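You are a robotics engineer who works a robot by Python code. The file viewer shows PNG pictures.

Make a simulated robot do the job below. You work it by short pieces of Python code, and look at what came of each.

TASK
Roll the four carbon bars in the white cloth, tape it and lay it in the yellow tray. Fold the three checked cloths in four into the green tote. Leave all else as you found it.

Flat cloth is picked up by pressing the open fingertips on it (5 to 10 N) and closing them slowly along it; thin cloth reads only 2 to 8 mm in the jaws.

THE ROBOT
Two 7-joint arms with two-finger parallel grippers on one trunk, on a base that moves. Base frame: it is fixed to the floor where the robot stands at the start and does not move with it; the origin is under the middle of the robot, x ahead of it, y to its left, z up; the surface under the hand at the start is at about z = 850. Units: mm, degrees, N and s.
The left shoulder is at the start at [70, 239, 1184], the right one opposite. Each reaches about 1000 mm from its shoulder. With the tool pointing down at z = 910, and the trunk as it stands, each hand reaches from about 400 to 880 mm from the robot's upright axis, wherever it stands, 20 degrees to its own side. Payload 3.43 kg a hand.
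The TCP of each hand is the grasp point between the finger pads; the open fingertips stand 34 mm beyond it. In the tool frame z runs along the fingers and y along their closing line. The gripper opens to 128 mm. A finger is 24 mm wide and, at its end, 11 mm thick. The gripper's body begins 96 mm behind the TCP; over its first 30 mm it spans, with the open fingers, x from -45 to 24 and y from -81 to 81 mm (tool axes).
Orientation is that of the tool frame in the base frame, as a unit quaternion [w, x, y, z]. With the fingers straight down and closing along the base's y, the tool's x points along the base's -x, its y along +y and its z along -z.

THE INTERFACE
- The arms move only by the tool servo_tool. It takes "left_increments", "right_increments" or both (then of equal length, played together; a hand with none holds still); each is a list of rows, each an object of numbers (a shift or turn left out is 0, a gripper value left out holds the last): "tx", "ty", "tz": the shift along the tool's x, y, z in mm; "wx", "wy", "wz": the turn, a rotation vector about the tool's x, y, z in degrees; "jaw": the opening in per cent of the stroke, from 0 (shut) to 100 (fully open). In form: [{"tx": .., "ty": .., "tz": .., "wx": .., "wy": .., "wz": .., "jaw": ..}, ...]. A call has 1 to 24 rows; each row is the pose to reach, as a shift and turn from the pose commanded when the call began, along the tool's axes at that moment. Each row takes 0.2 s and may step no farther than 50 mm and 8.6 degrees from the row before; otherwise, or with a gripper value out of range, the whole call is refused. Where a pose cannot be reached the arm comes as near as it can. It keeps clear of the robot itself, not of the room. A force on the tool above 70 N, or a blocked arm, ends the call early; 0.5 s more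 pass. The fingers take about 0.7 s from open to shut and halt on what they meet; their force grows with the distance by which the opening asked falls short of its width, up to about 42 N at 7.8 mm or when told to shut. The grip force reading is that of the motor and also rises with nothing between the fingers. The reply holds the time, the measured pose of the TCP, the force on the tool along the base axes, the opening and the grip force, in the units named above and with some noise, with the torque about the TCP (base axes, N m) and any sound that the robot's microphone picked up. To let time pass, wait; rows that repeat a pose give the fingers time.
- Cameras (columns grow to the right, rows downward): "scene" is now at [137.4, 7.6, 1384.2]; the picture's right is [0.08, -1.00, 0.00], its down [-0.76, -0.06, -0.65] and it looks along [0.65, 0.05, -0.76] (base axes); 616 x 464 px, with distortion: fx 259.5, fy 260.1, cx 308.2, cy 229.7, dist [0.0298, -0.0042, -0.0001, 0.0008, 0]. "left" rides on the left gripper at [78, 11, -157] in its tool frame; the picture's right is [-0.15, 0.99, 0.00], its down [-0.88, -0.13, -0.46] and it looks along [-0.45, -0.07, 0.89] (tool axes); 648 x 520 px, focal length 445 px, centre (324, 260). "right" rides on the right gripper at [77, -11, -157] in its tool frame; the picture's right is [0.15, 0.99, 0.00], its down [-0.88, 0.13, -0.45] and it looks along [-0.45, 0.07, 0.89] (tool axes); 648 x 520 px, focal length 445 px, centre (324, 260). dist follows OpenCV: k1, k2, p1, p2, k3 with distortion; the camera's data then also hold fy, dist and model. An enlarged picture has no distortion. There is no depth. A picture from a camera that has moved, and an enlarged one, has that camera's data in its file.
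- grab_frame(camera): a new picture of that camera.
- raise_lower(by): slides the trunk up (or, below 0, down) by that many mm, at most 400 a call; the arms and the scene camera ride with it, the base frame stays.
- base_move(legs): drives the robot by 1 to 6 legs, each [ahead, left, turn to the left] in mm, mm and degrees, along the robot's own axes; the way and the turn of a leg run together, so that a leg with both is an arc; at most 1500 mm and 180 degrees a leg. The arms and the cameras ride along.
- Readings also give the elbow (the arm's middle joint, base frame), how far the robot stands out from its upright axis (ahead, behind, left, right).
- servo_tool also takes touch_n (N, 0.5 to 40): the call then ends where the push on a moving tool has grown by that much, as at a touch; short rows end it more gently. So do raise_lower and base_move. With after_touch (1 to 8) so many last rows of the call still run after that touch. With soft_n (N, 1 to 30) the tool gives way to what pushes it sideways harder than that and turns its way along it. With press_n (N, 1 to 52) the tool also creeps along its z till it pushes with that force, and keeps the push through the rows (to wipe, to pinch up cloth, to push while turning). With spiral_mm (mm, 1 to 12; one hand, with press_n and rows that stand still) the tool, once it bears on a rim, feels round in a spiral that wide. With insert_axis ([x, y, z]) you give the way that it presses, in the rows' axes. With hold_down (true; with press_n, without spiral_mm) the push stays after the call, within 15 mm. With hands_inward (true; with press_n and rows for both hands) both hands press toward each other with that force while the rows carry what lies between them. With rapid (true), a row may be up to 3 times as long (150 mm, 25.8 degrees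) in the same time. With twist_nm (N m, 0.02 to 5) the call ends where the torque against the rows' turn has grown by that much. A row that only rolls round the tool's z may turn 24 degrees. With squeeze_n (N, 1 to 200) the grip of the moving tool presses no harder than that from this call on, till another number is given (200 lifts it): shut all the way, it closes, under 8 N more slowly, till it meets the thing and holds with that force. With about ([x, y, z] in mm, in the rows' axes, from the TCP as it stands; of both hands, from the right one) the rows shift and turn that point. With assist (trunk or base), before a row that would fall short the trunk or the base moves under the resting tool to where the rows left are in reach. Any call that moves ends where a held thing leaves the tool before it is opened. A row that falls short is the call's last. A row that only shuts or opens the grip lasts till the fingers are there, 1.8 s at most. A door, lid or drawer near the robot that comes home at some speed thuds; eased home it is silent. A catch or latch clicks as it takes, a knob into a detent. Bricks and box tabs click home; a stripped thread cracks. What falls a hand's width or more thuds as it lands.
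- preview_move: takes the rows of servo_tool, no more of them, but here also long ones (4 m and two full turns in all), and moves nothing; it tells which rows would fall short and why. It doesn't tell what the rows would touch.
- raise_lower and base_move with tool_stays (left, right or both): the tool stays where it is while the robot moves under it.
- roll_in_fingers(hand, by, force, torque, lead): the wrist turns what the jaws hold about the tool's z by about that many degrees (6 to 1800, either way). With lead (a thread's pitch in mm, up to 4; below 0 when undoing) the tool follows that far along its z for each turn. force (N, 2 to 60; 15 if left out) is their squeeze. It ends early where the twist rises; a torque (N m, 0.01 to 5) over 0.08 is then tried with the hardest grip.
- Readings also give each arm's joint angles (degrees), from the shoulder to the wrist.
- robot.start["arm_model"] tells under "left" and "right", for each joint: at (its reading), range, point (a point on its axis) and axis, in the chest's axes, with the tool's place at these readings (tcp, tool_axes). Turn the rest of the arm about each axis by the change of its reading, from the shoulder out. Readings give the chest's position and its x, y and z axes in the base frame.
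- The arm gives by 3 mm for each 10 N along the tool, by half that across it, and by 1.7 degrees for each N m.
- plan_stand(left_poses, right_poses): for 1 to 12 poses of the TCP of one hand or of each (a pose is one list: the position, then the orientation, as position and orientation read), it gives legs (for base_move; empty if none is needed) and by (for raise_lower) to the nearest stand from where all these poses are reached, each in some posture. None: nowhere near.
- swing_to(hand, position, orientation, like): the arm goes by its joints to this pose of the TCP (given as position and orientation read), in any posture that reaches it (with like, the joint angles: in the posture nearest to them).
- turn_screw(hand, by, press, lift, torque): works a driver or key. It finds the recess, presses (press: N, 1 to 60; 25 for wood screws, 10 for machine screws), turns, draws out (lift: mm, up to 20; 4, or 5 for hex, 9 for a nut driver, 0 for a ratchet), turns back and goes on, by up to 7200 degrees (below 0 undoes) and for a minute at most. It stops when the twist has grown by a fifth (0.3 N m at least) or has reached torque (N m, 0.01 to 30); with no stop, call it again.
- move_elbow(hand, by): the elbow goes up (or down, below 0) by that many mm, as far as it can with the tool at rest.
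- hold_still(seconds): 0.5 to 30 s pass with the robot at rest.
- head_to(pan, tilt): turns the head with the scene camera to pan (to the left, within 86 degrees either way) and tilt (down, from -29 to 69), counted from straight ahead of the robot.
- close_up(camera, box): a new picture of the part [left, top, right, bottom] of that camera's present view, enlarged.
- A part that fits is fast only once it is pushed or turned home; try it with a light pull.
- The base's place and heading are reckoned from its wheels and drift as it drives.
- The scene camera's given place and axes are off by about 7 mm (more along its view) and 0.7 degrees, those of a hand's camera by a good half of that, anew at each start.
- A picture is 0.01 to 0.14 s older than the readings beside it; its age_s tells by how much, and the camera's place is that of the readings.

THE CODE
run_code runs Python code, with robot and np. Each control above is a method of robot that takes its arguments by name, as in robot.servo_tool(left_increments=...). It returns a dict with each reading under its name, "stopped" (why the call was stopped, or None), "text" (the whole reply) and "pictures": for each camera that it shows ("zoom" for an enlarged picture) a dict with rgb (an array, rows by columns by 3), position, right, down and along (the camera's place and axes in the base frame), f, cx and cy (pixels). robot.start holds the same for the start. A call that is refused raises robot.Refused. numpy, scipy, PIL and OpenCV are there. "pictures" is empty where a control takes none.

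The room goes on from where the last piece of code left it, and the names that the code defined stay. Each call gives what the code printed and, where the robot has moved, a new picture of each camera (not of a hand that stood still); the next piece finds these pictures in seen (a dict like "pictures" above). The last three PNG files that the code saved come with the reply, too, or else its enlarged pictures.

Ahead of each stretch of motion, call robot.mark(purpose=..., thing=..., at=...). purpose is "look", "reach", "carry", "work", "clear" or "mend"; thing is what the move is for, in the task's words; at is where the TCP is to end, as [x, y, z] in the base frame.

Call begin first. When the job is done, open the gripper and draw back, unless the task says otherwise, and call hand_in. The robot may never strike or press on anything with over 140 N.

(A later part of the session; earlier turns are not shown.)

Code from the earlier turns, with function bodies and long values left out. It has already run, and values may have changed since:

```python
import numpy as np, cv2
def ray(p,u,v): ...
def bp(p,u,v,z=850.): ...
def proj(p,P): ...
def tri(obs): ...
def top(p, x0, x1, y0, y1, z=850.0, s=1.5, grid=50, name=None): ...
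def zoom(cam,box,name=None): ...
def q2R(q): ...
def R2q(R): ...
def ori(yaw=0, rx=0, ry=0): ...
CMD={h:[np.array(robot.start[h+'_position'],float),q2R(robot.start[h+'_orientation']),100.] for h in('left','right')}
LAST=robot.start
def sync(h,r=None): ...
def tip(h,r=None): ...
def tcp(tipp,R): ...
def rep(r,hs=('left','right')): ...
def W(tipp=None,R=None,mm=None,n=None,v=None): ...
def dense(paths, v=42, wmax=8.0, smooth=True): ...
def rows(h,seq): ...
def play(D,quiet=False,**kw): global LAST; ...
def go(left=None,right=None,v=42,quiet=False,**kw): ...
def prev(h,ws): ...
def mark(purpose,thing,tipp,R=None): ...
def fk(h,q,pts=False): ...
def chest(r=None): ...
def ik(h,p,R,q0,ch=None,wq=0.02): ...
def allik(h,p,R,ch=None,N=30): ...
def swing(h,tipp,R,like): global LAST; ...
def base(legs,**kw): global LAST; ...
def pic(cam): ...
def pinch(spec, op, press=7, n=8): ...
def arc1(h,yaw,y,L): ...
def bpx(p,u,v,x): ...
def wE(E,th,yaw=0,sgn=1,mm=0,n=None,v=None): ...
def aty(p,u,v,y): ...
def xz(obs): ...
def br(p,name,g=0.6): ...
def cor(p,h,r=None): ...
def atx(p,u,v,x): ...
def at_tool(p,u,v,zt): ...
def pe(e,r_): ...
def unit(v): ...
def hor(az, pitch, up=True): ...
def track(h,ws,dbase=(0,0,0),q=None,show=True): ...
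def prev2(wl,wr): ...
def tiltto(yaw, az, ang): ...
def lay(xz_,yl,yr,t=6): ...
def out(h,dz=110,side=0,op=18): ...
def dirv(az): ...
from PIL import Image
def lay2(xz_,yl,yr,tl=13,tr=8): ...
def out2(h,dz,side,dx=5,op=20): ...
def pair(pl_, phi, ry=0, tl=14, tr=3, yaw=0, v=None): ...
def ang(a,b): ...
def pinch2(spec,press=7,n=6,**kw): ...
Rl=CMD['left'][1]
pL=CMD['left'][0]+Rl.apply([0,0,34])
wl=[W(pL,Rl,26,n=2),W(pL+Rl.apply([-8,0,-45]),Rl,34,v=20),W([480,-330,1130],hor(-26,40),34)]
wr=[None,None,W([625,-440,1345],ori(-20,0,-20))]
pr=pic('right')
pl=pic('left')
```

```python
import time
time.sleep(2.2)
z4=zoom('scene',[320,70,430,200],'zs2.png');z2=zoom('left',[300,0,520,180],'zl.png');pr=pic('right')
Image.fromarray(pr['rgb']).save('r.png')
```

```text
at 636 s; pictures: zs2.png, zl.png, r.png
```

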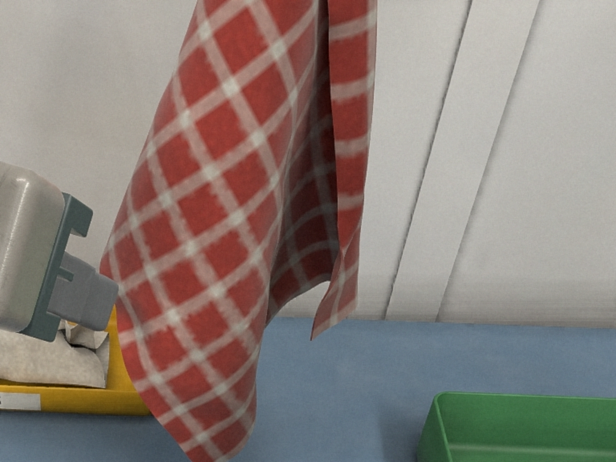

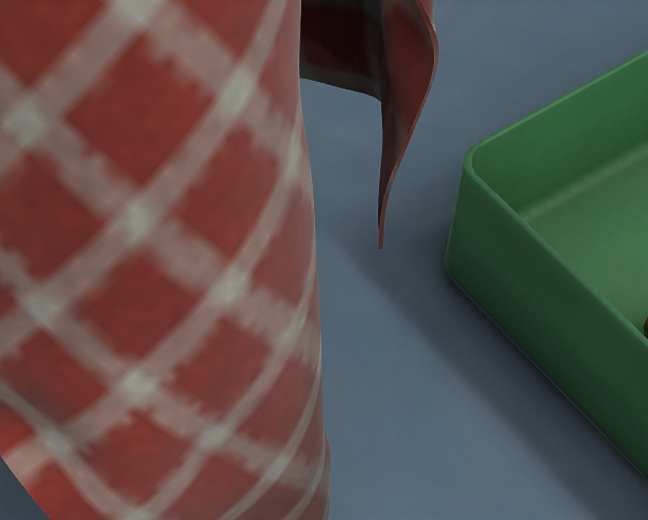

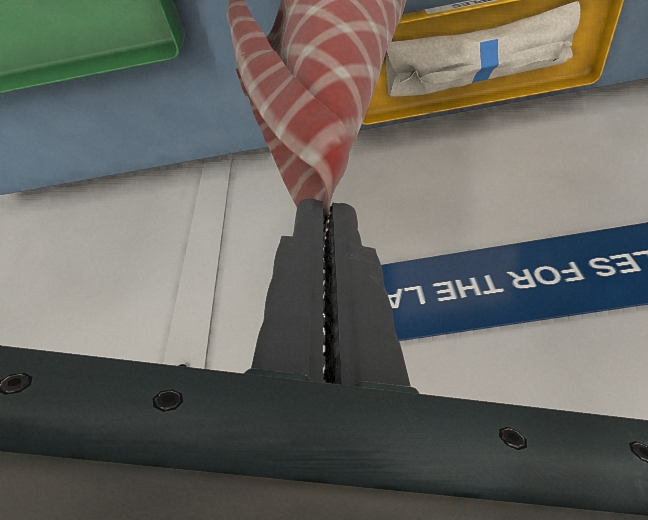

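```python
L2=cor(z2,'left');RLc=q2R(LAST['left_orientation']);TL=tip('left');T=tip('right')
for n,a,b in [('A',(381,248),(311,340)),('edge bulge',(437,45),(339,250)),('hem',(380,100),(356,310)),('fold cross',(230,290),(243,325)),('fold cross2',(137,218),(213,290)),('fold cross3',(240,85),(237,218))]:
    X,e=tri([(L2,*a),(z4,*b)]);print(n,X,e,round(np.linalg.norm(X-T)),RLc.inv().apply(X-TL).round(0))
pl=pic('left');print(tri([(cor(pl,'left'),361,186),(z4,118,286)]),TL+RLc.apply([12,17,0]))
```

```text
A [ 577.7 -474.2 1035. ] [1.5, 1.5] 312 [ 25.  87. 177.]
edge bulge [ 569.4 -475.3 1102. ] [0.4, 0.4] 248 [ 72.  92. 129.]
hem [ 627.5 -511.4 1026.5] [2.8, 2.8] 323 [ 57.  99. 230.]
fold cross [ 588.  -432.2 1037.5] [2.2, 2.2] 306 [ 21.  45. 168.]
fold cross2 [ 606.4 -414.5 1053.6] [6.1, 6.1] 290 [ 39.  21. 165.]
fold cross3 [ 558.3 -415.1 1127.9] [3.1, 3.1] 226 [69. 43. 85.]
(array([ 481.3, -351.8, 1130.1]), [1.3, 1.3]) [ 478.62065925 -347.53638892 1138.13238426]
at 637 s; pictures: none, as the robot has not moved
```

```python
LG=hor(-24,32);A0=np.array([576,-471,1040.])
wl=[W([490,-400,1110],hor(-25,35),30),W(A0+LG.apply([11,0,-45]),LG,30)]
if prev2(wl,[None,None]):
    mark('reach','red checked cloth, second corner',wl[-1]['p'],LG)
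    r=go(left=wl,v=28)
z4=zoom('scene',[330,100,420,190],'zs2.png');z2=zoom('left',[220,40,440,260],'zl.png');pr=pic('right')
Image.fromarray(pr['rgb']).save('r.png')
```

```text
every row is in reach
t 639.8 stopped None
  left tip [ 545.9 -457.7 1071.5] err [-0.6  0.1 -1.7] 0.3 F [-1.4, 1.6, 0.9] open 31.1 grip 0.1 J [102, 15, -98, 128, 38, -82, -82]
at 640 s; pictures: scene, left, zs2.png, zl.png, r.png
```

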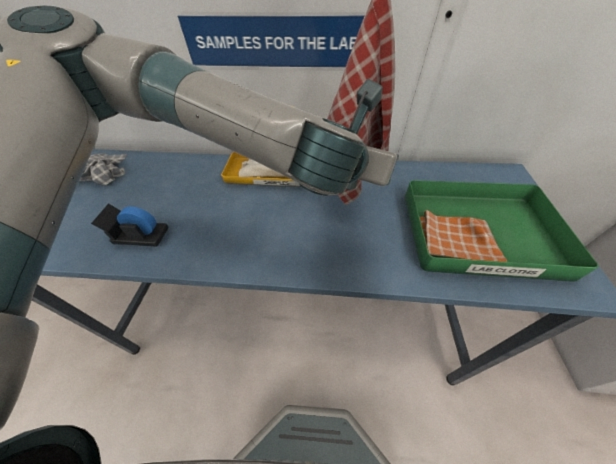

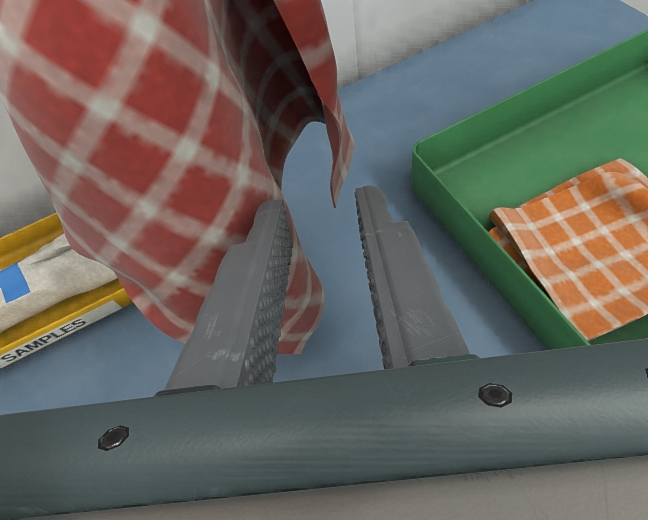

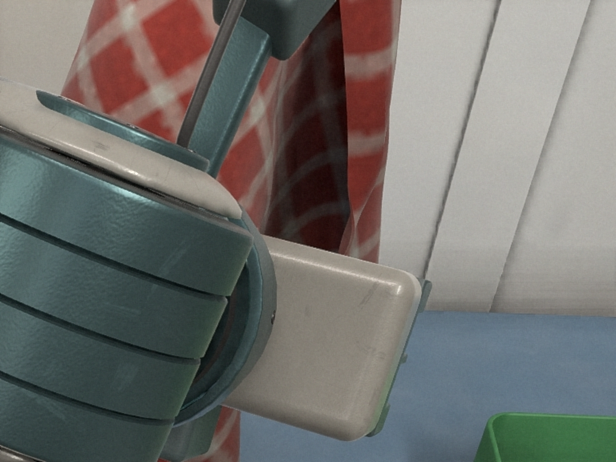

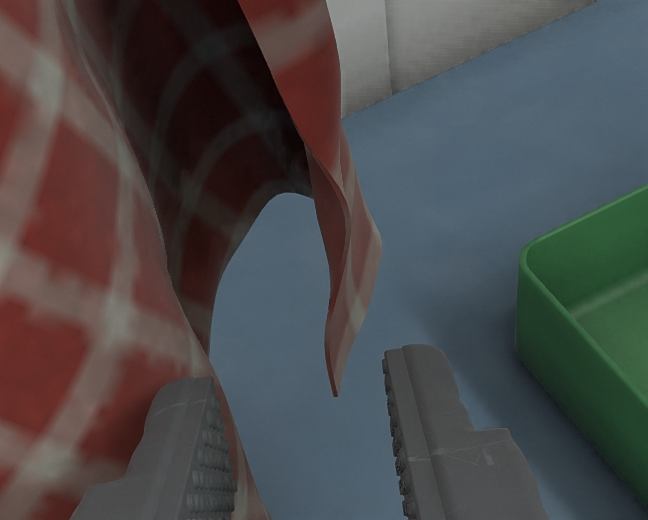

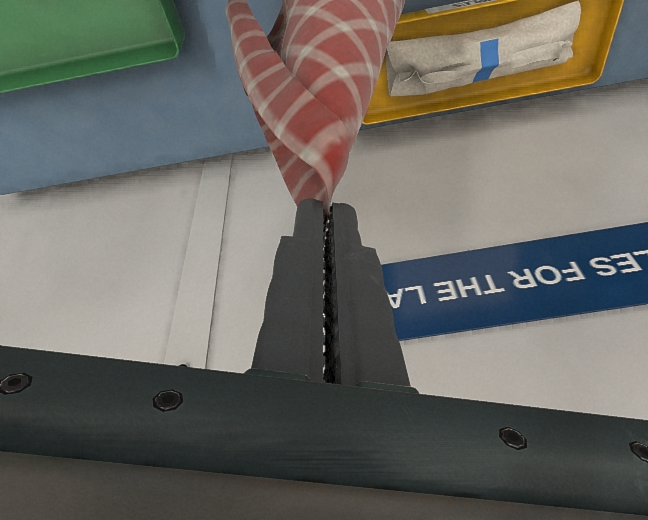

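```python
L3=cor(z2,'left');RLc=q2R(LAST['left_orientation']);TL=tip('left')
X,e=tri([(L2,381,248),(L3,336,397)]);lc=RLc.inv().apply(X-TL);print(X,e,lc)
```

```text
[ 579.8 -478.1 1030.2] [2.0, 2.0] [-14.21643565   4.9882799   55.1964126 ]
at 640 s; pictures: none, as the robot has not moved
```

```python
sync('left');CMD['left'][2]=30/1.28
G=tip('left')+RLc.apply([-1,4,73])
mark('reach','red checked cloth, second corner',G,LG)
r=go(left=[W(tip('left')+RLc.apply([-1,4,35]),LG,26,v=18),W(G,LG,24,v=14),W(n=1)],squeeze_n=14)
z2=zoom('left',[220,100,420,330],'zl.png')
X,e=tri([(L3,336,397),(cor(z2,'left'),324,380)]) if False else (0,0)
```

```text
t 641.7 stopped None
  left tip [ 600.2 -486.2 1033.2] err [-0.1  0.2  1.2] 0.3 F [-1.2, 1.4, 0.9] open 24.8 grip 0.0 J [98, 12, -101, 116, 33, -75, -85]
at 642 s; pictures: scene, left, zl.png
```

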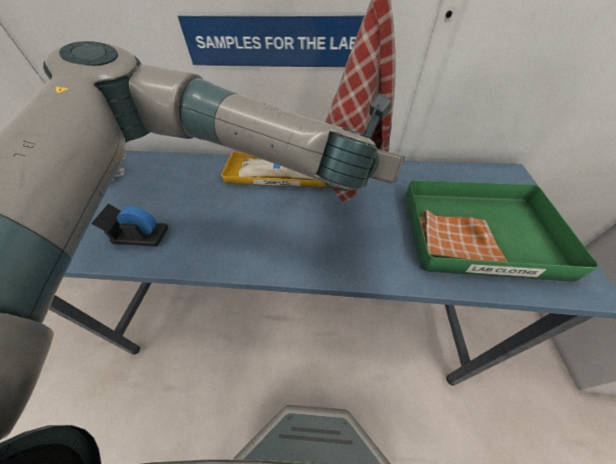

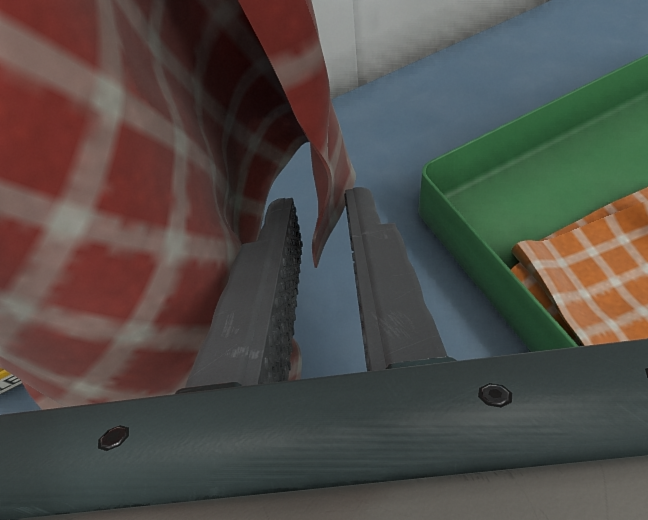

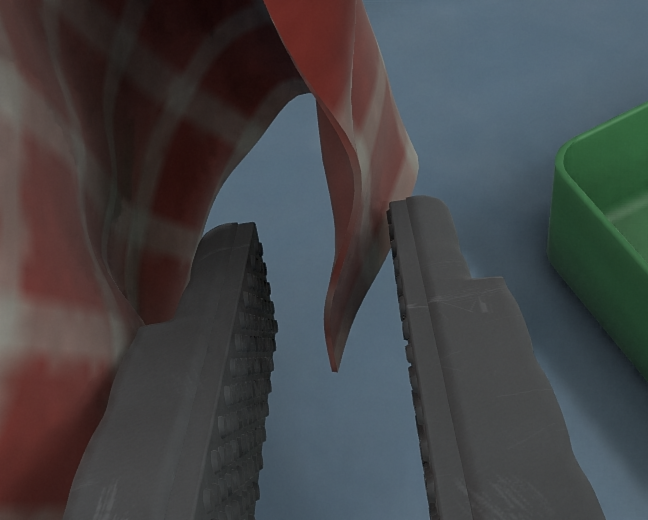

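```python
r=go(left=[W(G+LG.apply([2,0,0]),LG,13,n=1),W(None,LG,0,n=1),W(n=3)])
print(np.linalg.norm(tip('left')-tip('right')))
if r['left_opening']>1.2:
    CMD['right'][2]=0
    wl=[W([520,-430,1075],hor(-15,48)),W([425,-345,1125],hor(-6,68)),W([397,-280,1160],hor(0,85))]
    wr=[W([650,-400,1320],ori(-12,0,-19)),W([675,-340,1255],ori(-2,0,-18)),W([685,-280,1163],ori(6,0,-16))]
    if prev2(wl,wr):
        mark('work','red checked cloth, spread its edge',wl[-1]['p'],wl[-1]['R'])
        r=go(left=wl,right=wr,v=30)
z4=zoom('scene',[170,50,400,290],'zs2.png')
```

```text
t 645.2 stopped None
  left tip [ 601.5 -486.3 1034.8] err [0.2 0.5 1.1] 0.3 F [-1.4, 1.3, 0.8] open 2.2 grip 13.1 J [98, 13, -101, 116, 33, -74, -86]
310.6163490925062
every row is in reach
t 648.7 stopped None
  left tip [ 396.9 -279.  1160.6] err [-0.1  1.2  0.6] 0.4 F [-0.6, 0.3, 0.0] open 2.2 grip 13.0 J [115, 29, -79, 118, 115, -99, -87]
  right tip [ 686.6 -281.6 1159.2] err [ 1.6 -1.6 -3.8] 0.2 F [-0.1, -0.2, 0.4] open 2.6 grip 14.4 J [116, -4, -101, 52, -76, 87, -131]
at 649 s; pictures: scene, right, left, zs2.png
```

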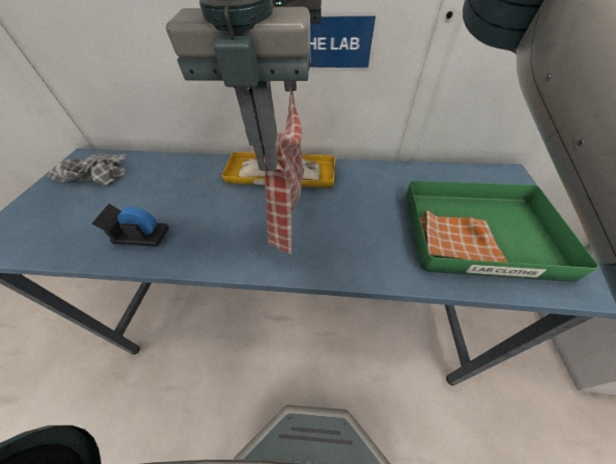

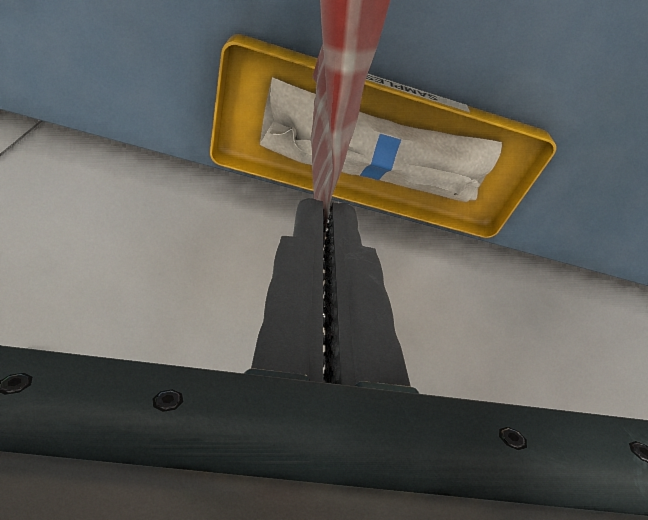

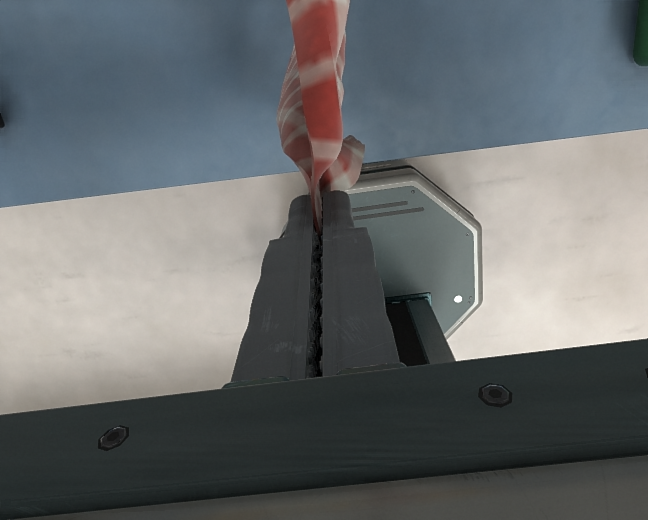

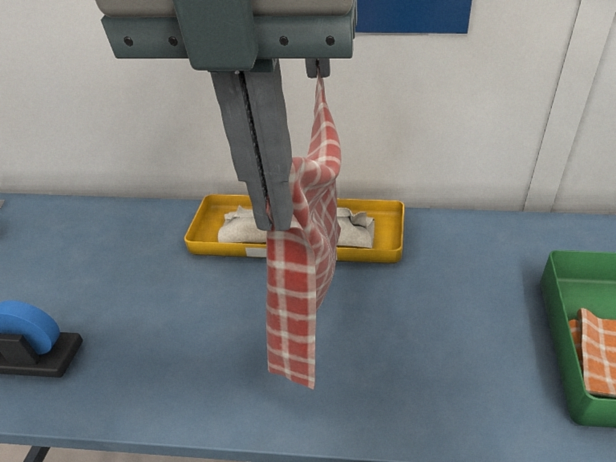

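```python
wl=[W([381,-262,1128],hor(0,86))];wr=[W([691,-262,1131],ori(6,0,-16))]
if prev2(wl,wr):
    mark('work','red checked cloth, lay it flat',wl[-1]['p'],wl[-1]['R'])
    r=go(left=wl,right=wr,v=14)
z4=zoom('scene',[170,50,400,290],'zs2.png')
```

```text
every row is in reach
t 653.7 stopped None
  left tip [ 380.4 -261.6 1128.3] err [-0.4  0.5  0.3] 0.3 F [-0.2, 1.0, 0.3] open 2.2 grip 13.3 J [112, 31, -79, 123, 114, -98, -85]
  right tip [ 692.3 -263.6 1127.5] err [ 1.4 -1.6 -3.5] 0.2 F [-0.3, 0.0, -0.1] open 2.6 grip 14.4 J [113, -7, -102, 50, -77, 85, -131]
at 654 s; pictures: scene, right, left, zs2.png
```

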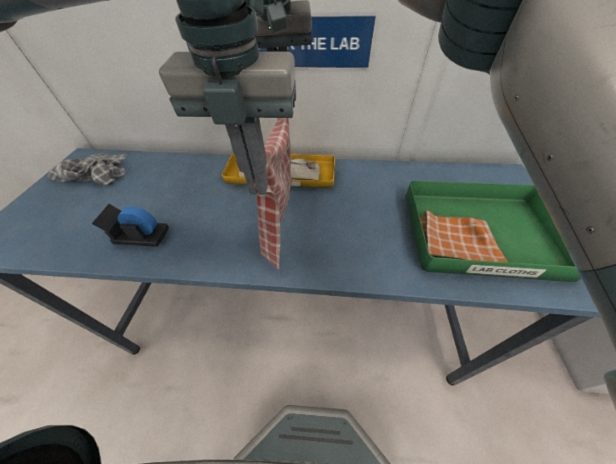

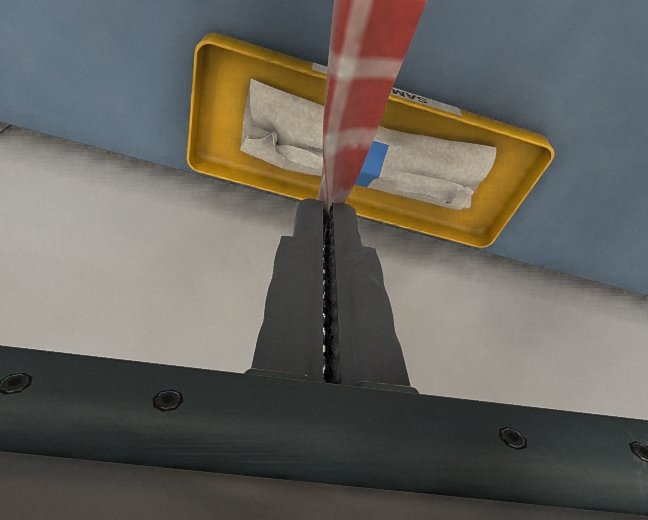

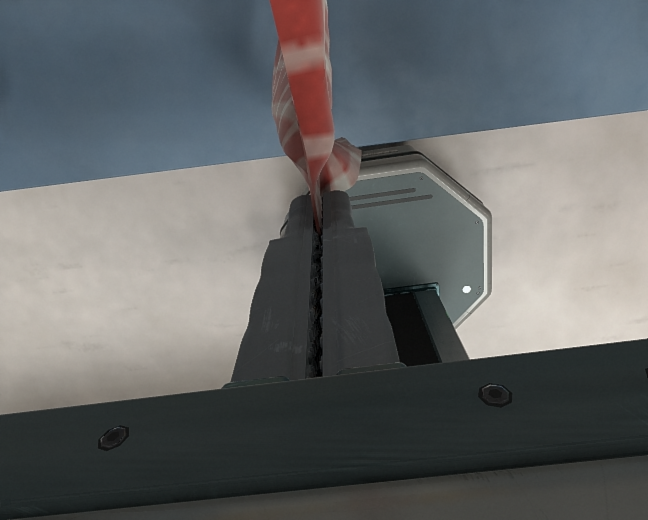

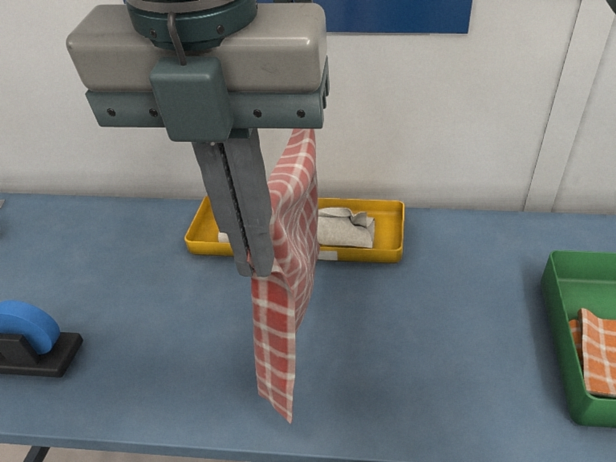

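```python
path=[(-270,1092),(-320,1045),(-410,992),(-532,945)]
wl=[W([384,y,z],hor(0,p)) for (y,z),p in zip(path,[87,88,90,90])]
wr=[W([693,y,z+dz],ori(6,0,t)) for (y,z),t,dz in zip(path,[-15,-13,-11,-10],[-8,-8,-6,-4])]
if prev2(wl,wr):
    r=go(left=wl,right=wr,v=26)
pr=pic('right');pl=pic('left');ps=pic('scene')
z3=zoom('scene',[260,150,440,300],'zs.png')
```

```text
every row is in reach
t 661.1 stopped None
  left tip [ 383.8 -532.1  946.2] err [-0.2  0.   1.2] 0.3 F [-0.7, 0.6, 0.7] open 2.2 grip 12.5 J [96, -5, -92, 99, 96, -86, -76]
  right tip [ 692.9 -533.3  937.6] err [ 0.1 -1.3 -3.4] 0.4 F [-0.1, 0.3, 0.5] open 2.6 grip 14.5 J [103, 25, -111, 77, -83, 71, -136]
at 661 s; pictures: scene, right, left, zs.png
```

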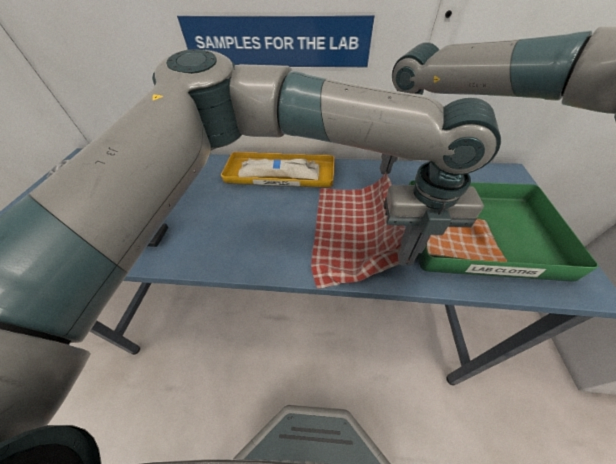

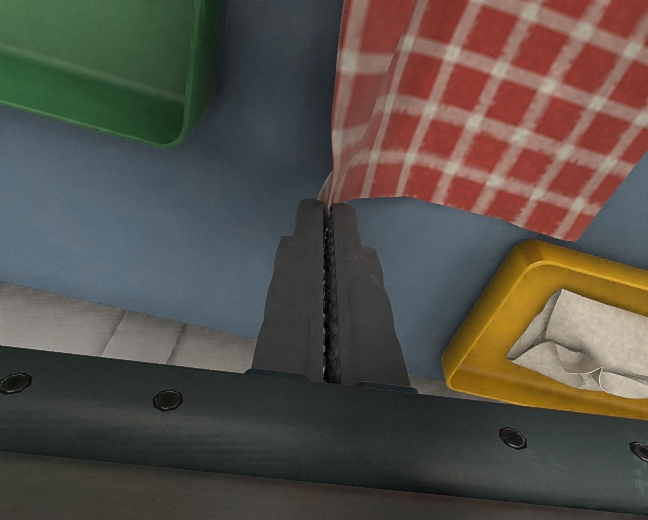

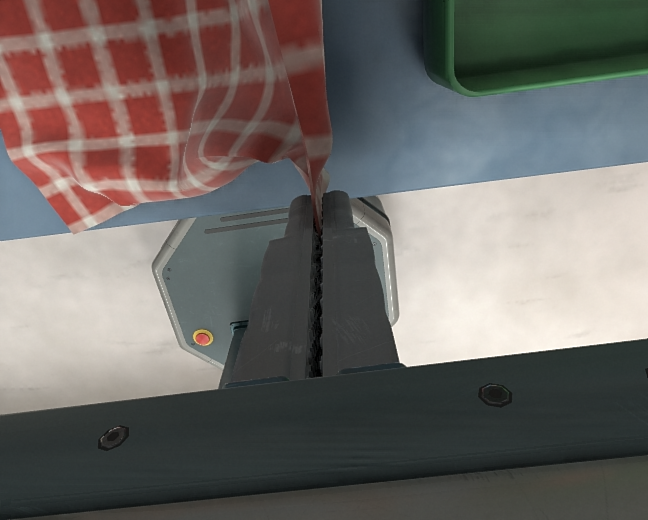

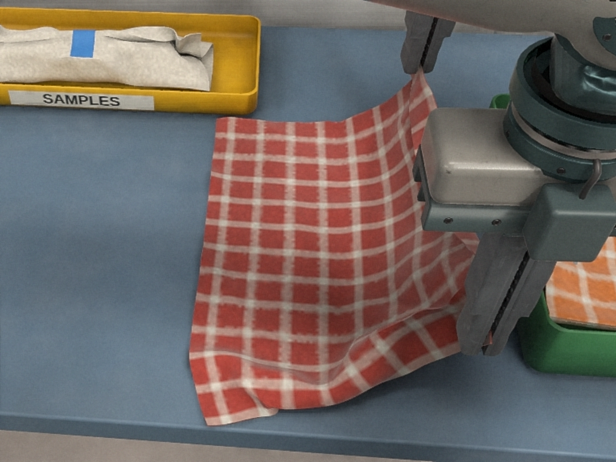

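```python
R_=cor(pr,'right');L_=cor(pl,'left')
print('far',bp(R_,577,241,851),bp(z3,217,118,851),'edge',bp(R_,646,152,851))
print('near',bp(L_,75,234,851),bp(z3,207,425,851),'edge',bp(L_,1,135,855))
a=top(z3,340,740,-560,-300,z=852,s=2.5,grid=20,name='a.png')
```

```text
far [ 711.68443977 -351.75660243  851.        ] [ 705.46324301 -349.91354617  851.        ] edge [ 643.70150572 -348.92853063  851.        ]
near [ 359.67411777 -353.89066343  851.        ] [ 359.95573513 -356.60764589  851.        ] edge [ 431.79839017 -338.01439533  855.        ]
at 661 s; pictures: a.png
```

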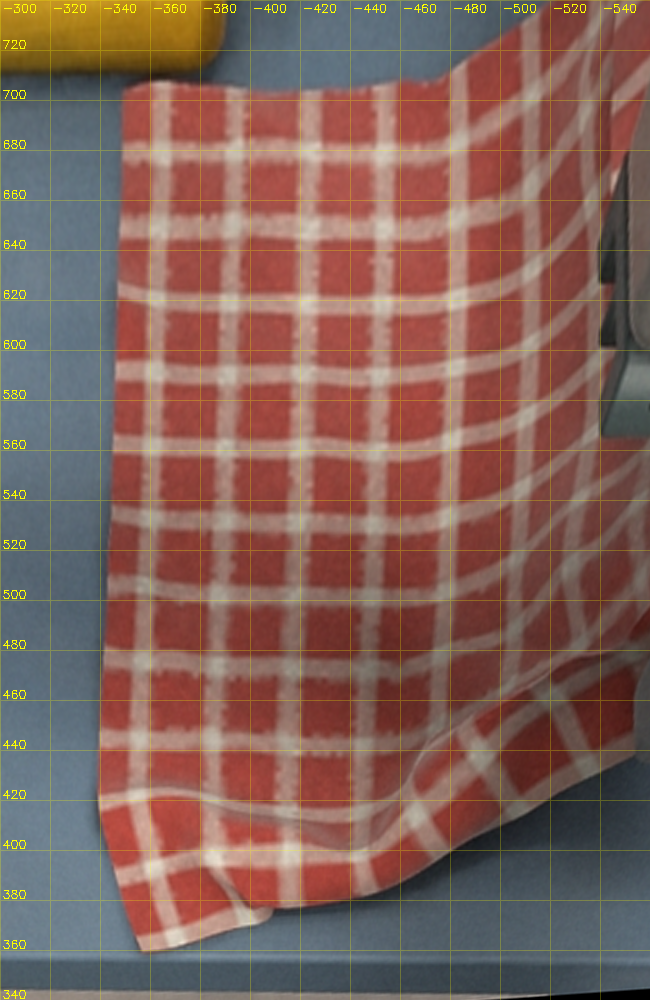

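```python
wl=[W([383,-489,942],tiltto(-186,-110,14)),W([381,-437,912],tiltto(-193,-110,31)),W([379,-399,867],tiltto(-200,-110,45),v=16)]
wr=[W([696,-493,942],ori(6,0,-10)),W([699,-451,907],ori(6,0,-9)),W([701,-417,865],ori(6,0,-8),v=16)]
if prev2(wl,wr):
    mark('work','red checked cloth, first fold',wl[-1]['p'],wl[-1]['R'])
    r=go(left=wl,right=wr,v=22)
pr=pic('right');pl=pic('left');ps=pic('scene')
z3=zoom('scene',[260,160,420,300],'zs.png')
```

```text
every row is in reach
t 664.9 stopped None
  left tip [ 379.1 -399.3  867.5] err [-0.  -0.2  0.4] 0.3 F [-1.0, 2.7, 1.4] open 2.2 grip 13.2 J [67, 37, -82, 117, 97, -55, -129]
  right tip [ 701.3 -418.5  861.6] err [ 0.4 -1.4 -3.4] 0.4 F [0.3, 0.6, 0.9] open 2.6 grip 13.9 J [95, 11, -110, 65, -84, 70, -133]
at 665 s; pictures: scene, right, left, zs.png
```

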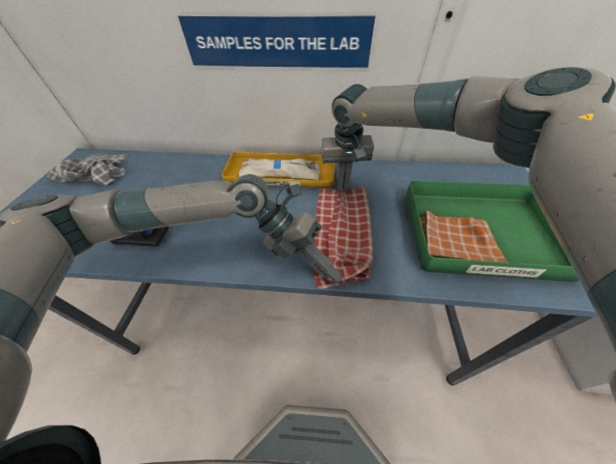

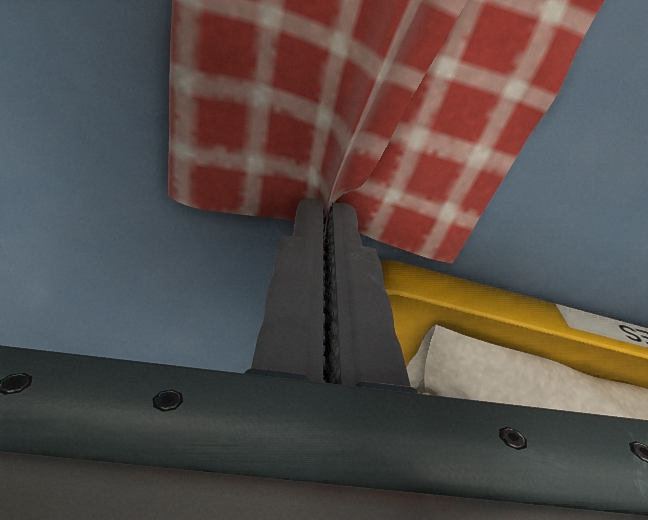

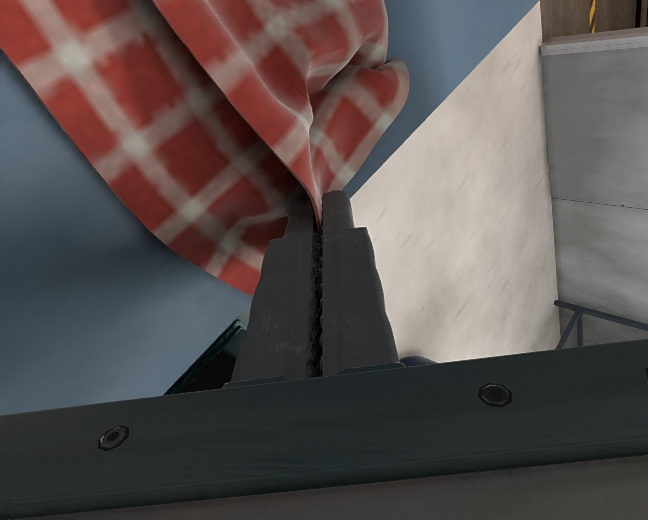

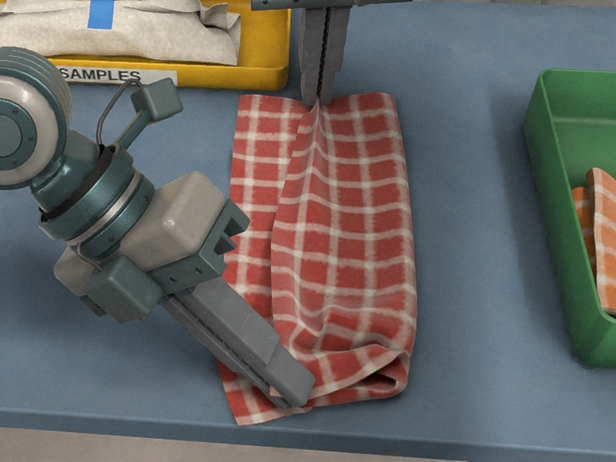

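```python
Rl=CMD['left'][1];Rr=CMD['right'][1];zz=Rl.apply([0,0,1])
pL=np.array([377,-390,867.]);pR=np.array([701,-405,863.])
wl=[W(pL,Rl,n=2),W(pL,Rl,16,n=3),W(pL-zz*40+[0,0,3],Rl,18,v=14),W([455,-330,930],tiltto(-140,-100,26),40),W([536,-325,935],ori(-90,-8,0),56)]
wr=[W(pR,Rr,n=2),W(pR+[0,10,-2],Rr,30,n=3),W(pR+[-4,8,38],Rr,32,v=14),W([630,-460,935],ori(-42,6,-4),44),W([540,-500,935],ori(-90,13,0),56)]
if prev2(wl,wr):
    mark('reach','red checked cloth, middle of the strip',wl[-1]['p'],wl[-1]['R'])
    r=go(left=wl,right=wr,v=30)
pr=pic('right');pl=pic('left');ps=pic('scene')
z3=zoom('scene',[260,160,420,300])
a=top(cor(pr,'right'),340,740,-520,-310,z=856,s=3,grid=20)
b=top(cor(pl,'left'),340,740,-520,-310,z=852,s=3,grid=20)
c=top(z3,340,740,-520,-310,z=853,s=3,grid=20)
Image.fromarray(np.hstack([b,a,c])).save('abc.png')
```

```text
every row is in reach
t 671.7 stopped None
  left tip [ 536.1 -324.9  935.4] err [0.1 0.2 0.4] 0.1 F [-0.4, 0.6, 0.5] open 57.0 grip 0.1 J [94, 25, -93, 100, 95, -80, -16]
  right tip [ 540.7 -502.   931.7] err [ 0.9 -2.2 -3.3] 0.5 F [0.7, 0.2, 0.2] open 56.2 grip 0.0 J [107, 36, -115, 103, -72, 62, -31]
at 672 s; pictures: scene, right, left, abc.png
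```

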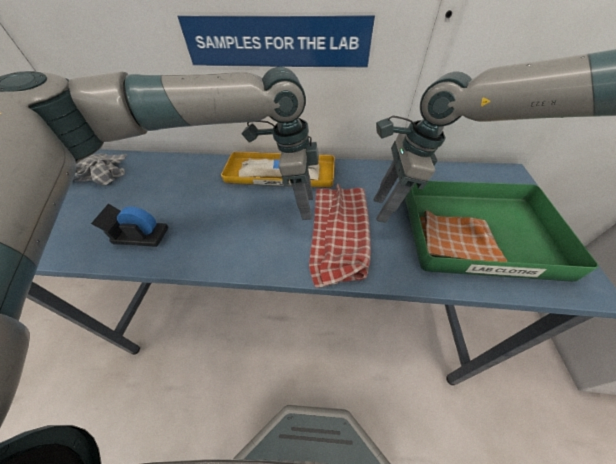

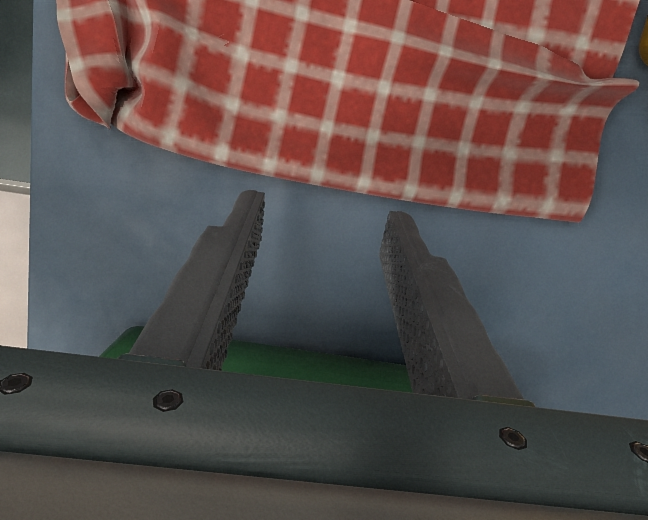

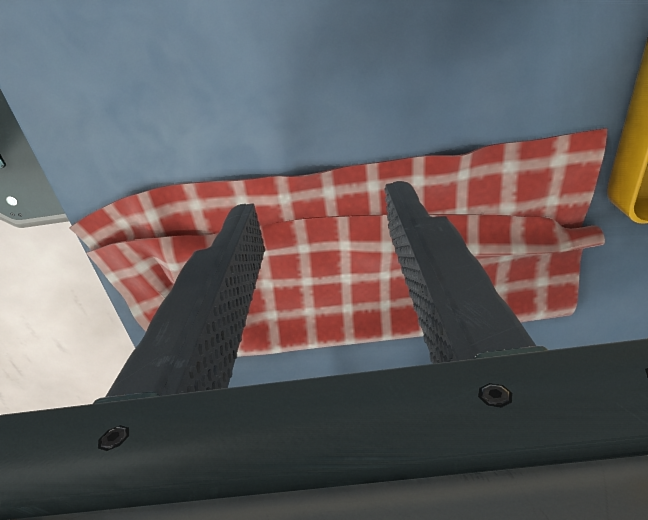

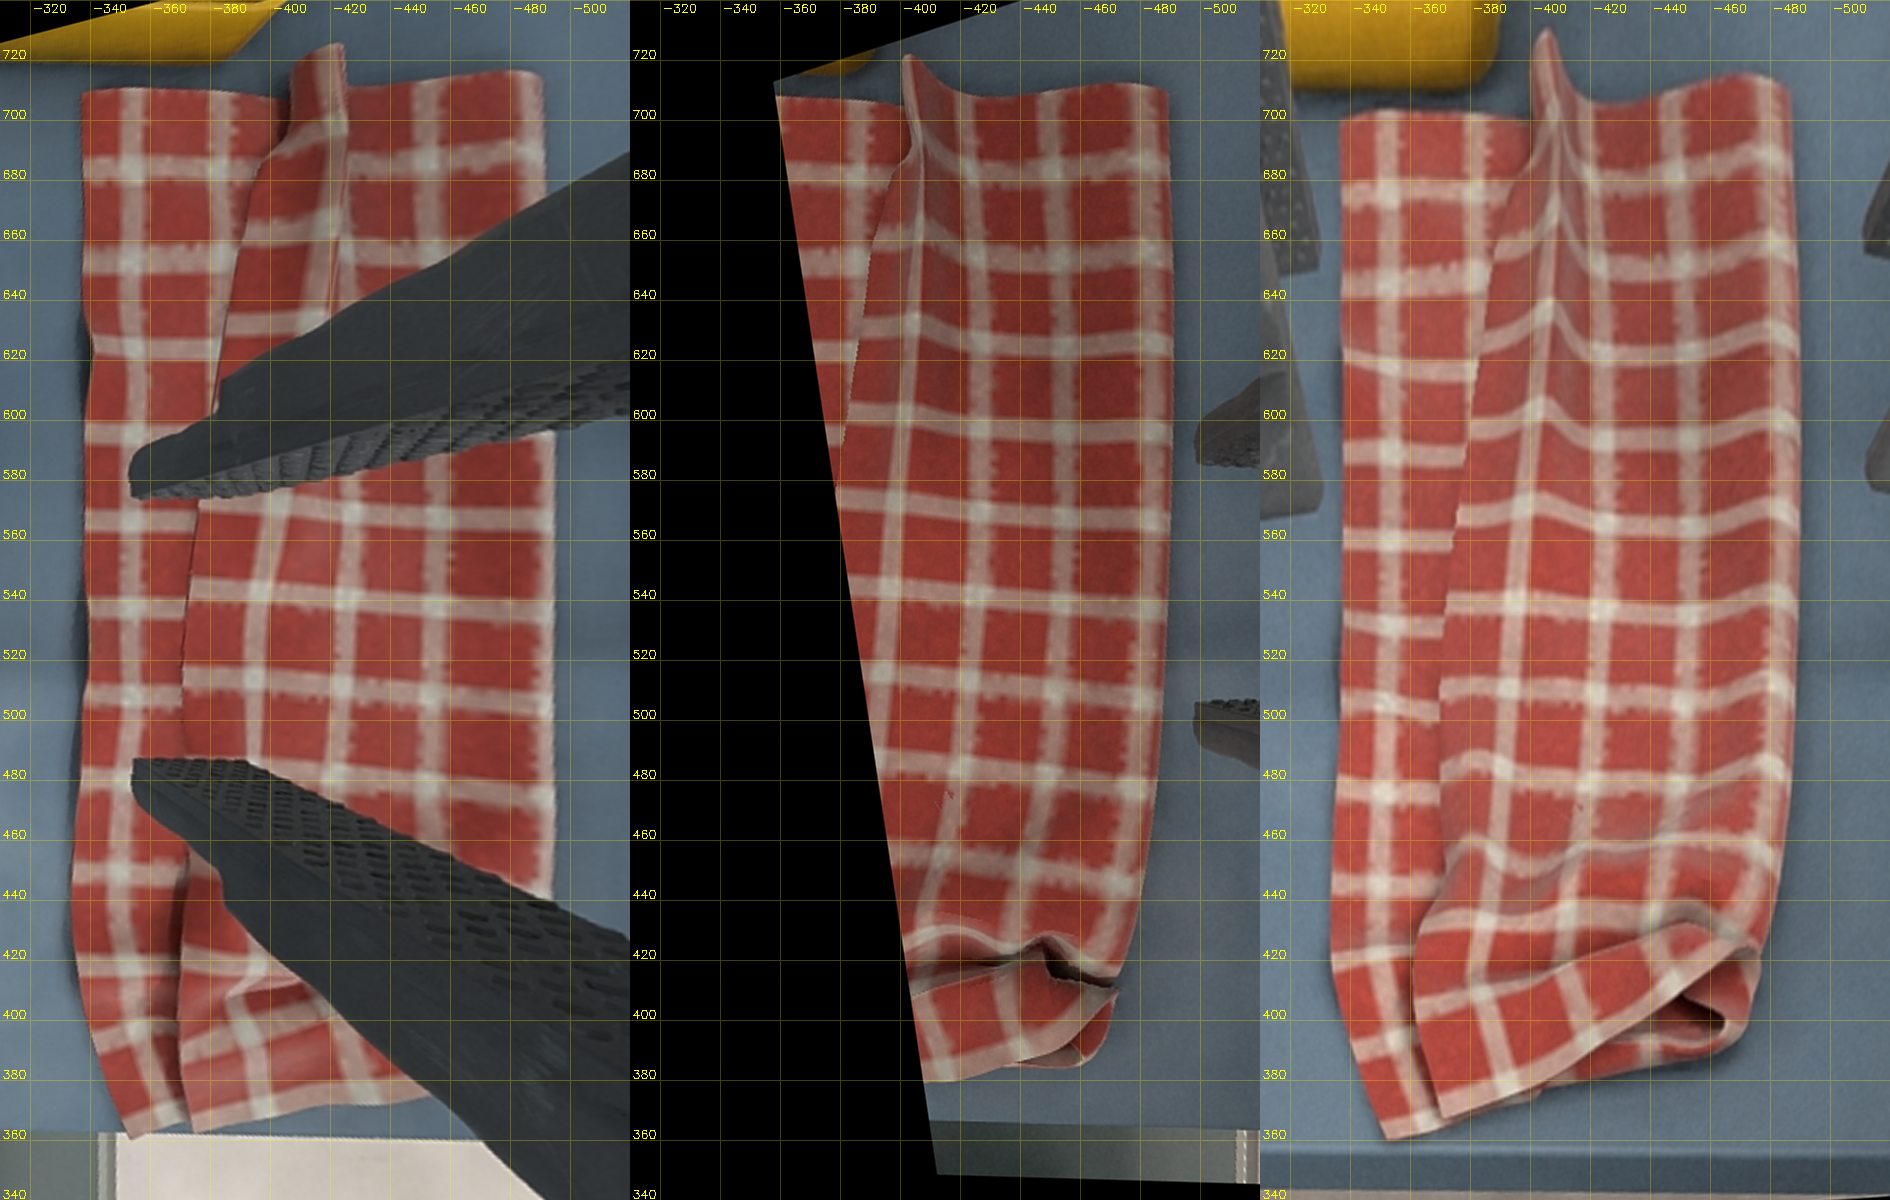

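```python
OL=ori(-90,0,0);OR=ori(-90,15,0)
PL=np.array([536.5,-353,853.5]);PR=np.array([537,-470,860.5])
wl=[W(PL+[0,3,26],OL,50),W(PL,OL,v=10)]
wr=[W(PR+[0,-10,26],OR,54),W(PR,OR,v=10)]
if prev2(wl,wr):
    mark('reach','red checked cloth, middle of the strip',PL,OL)
    r=go(left=wl,right=wr,v=26)
z3=zoom('scene',[260,130,420,300],'zs.png')
```

```text
every row is in reach
t 673.8 stopped None
  left tip [ 536.7 -353.5  853.7] err [ 0.1 -0.5  0.2] 0.3 F [-0.5, 0.4, 0.9] open 51.4 grip 0.0 J [89, 16, -99, 94, 88, -81, -12]
  right tip [ 537.  -472.   857.1] err [ 0.1 -2.  -3.4] 0.2 F [0.0, -0.7, 1.3] open 53.3 grip 0.0 J [100, 33, -117, 102, -78, 54, -28]
at 674 s; pictures: scene, right, left, zs.png
```

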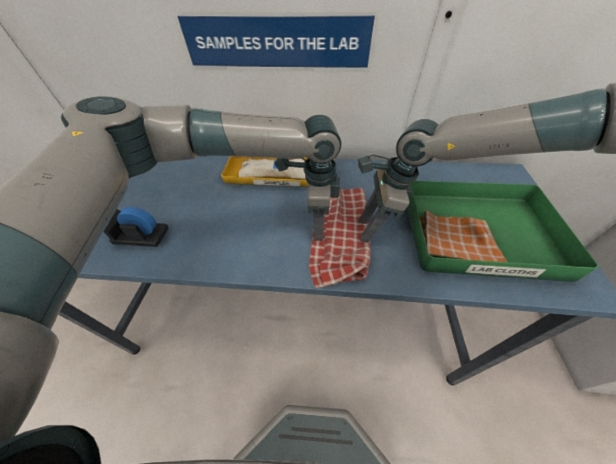

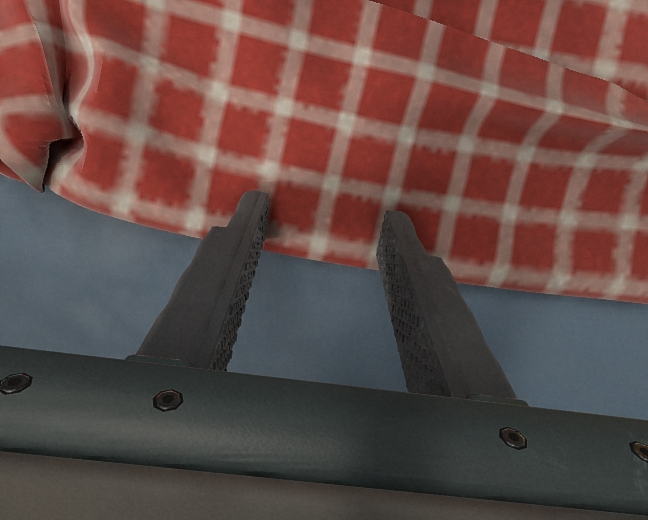

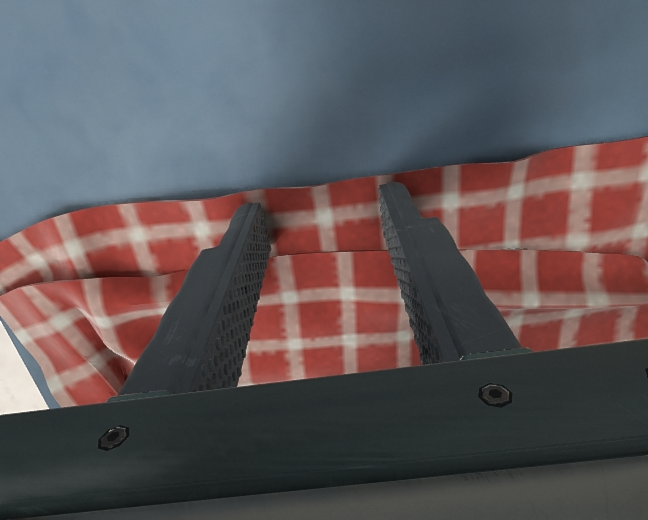

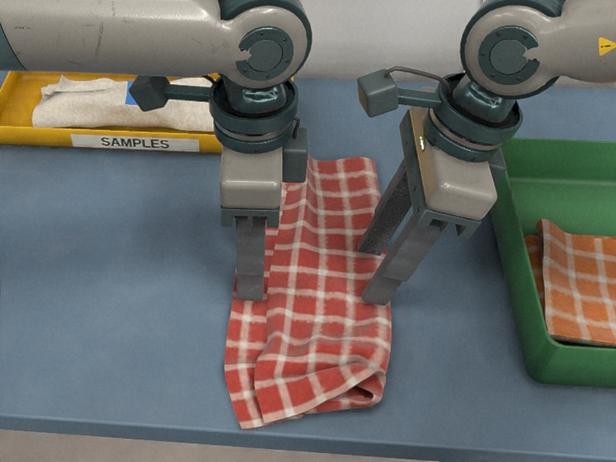

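```python
for h,o in (('left',51),('right',53)): sync(h);CMD[h][2]=o/1.28
mark('reach','red checked cloth, pinch the middle',PL,OL)
r=pinch2({'left':[0,0,0],'right':[0,0,0]},press=8,n=6)
z3=zoom('scene',[260,130,420,300],'zs.png')
```

```text
STOP: stopped in row 8 (left hand): the held thing left the tool; the commanded pose is now the measured one
t 687.5 stopped stopped in row 8 (left hand): the held thing left the tool; the commanded pose is now the measured one
  left tip [ 535.8 -352.9  852. ] err [0. 0. 0.] 0.0 F [-0.6, -0.4, 1.9] open 8.5 grip 0.0 J [88, 16, -98, 94, 88, -81, -12]
  right tip [ 538.6 -469.   855.7] err [0. 0. 0.] 0.0 F [-0.1, 0.3, 2.0] open 4.1 grip 11.3 J [100, 33, -116, 102, -79, 54, -27]
at 688 s; pictures: scene, right, left, zs.png
```

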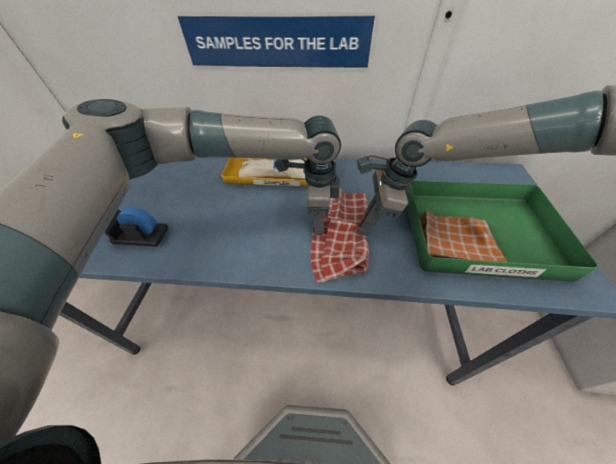

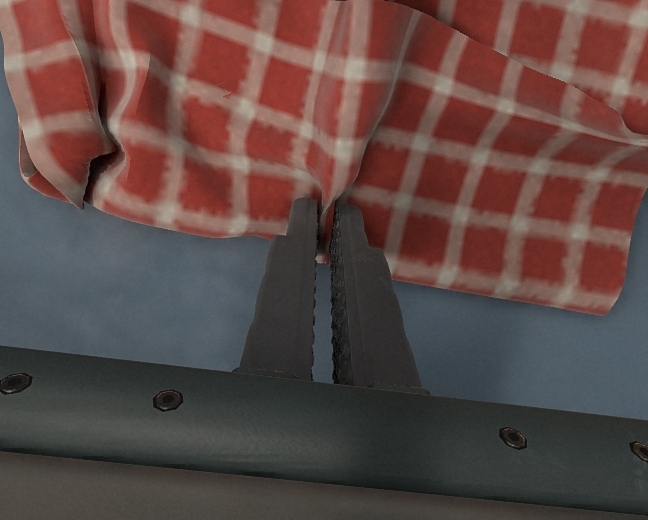

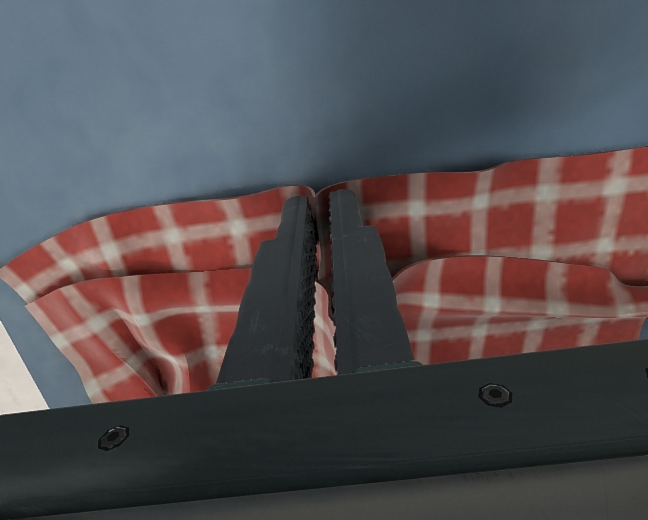

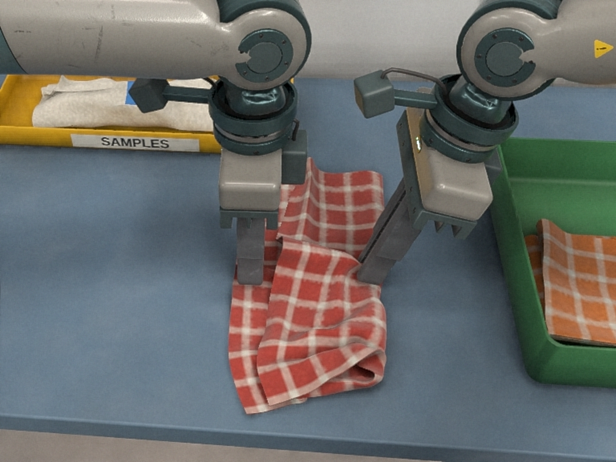

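```python
for h in CMD: sync(h);CMD[h][2]=0
r=go(left=[W(n=4)],right=[W(n=4)])
if r['left_opening']>1.2 and r['right_opening']>1.2:
    a=tip('left');b=tip('right')
    OL2=ori(-90,-3,0);OR2=ori(-90,12,0)
    wl=[W(a+[0,0,32],None,v=10),W([552,a[1]+2,1060],OL2,v=24)]
    wr=[W(b+[0,0,30],None,v=10),W([552,b[1]+2,1060],OR2,v=24)]
    mark('work','red checked cloth, second fold',wl[-1]['p'],OL2)
    r=go(left=wl,right=wr)
z3=zoom('scene',[290,120,410,260],'zs.png')
```

```text
t 689.1 stopped None
  left tip [ 536.1 -353.1  851.9] err [ 0.4 -0.3 -0.1] 0.2 F [0.0, -0.6, 3.1] open 2.6 grip 14.0 J [88, 16, -98, 93, 88, -81, -12]
  right tip [ 538.9 -469.4  855.5] err [ 0.3 -0.4 -0.2] 0.0 F [0.3, -0.2, 3.3] open 3.3 grip 14.7 J [100, 33, -116, 102, -79, 54, -28]
t 692.9 stopped None
  left tip [ 552.3 -351.  1059.3] err [ 0.3  0.2 -0.8] 0.3 F [-0.3, -0.2, 0.0] open 2.6 grip 13.8 J [103, 18, -87, 89, 103, -94, -18]
  right tip [ 551.4 -467.8 1059.1] err [-0.4 -0.2 -0.9] 0.4 F [0.4, -0.6, 0.8] open 3.3 grip 15.2 J [116, 31, -108, 96, -62, 74, -31]
at 693 s; pictures: scene, right, left, zs.png
```

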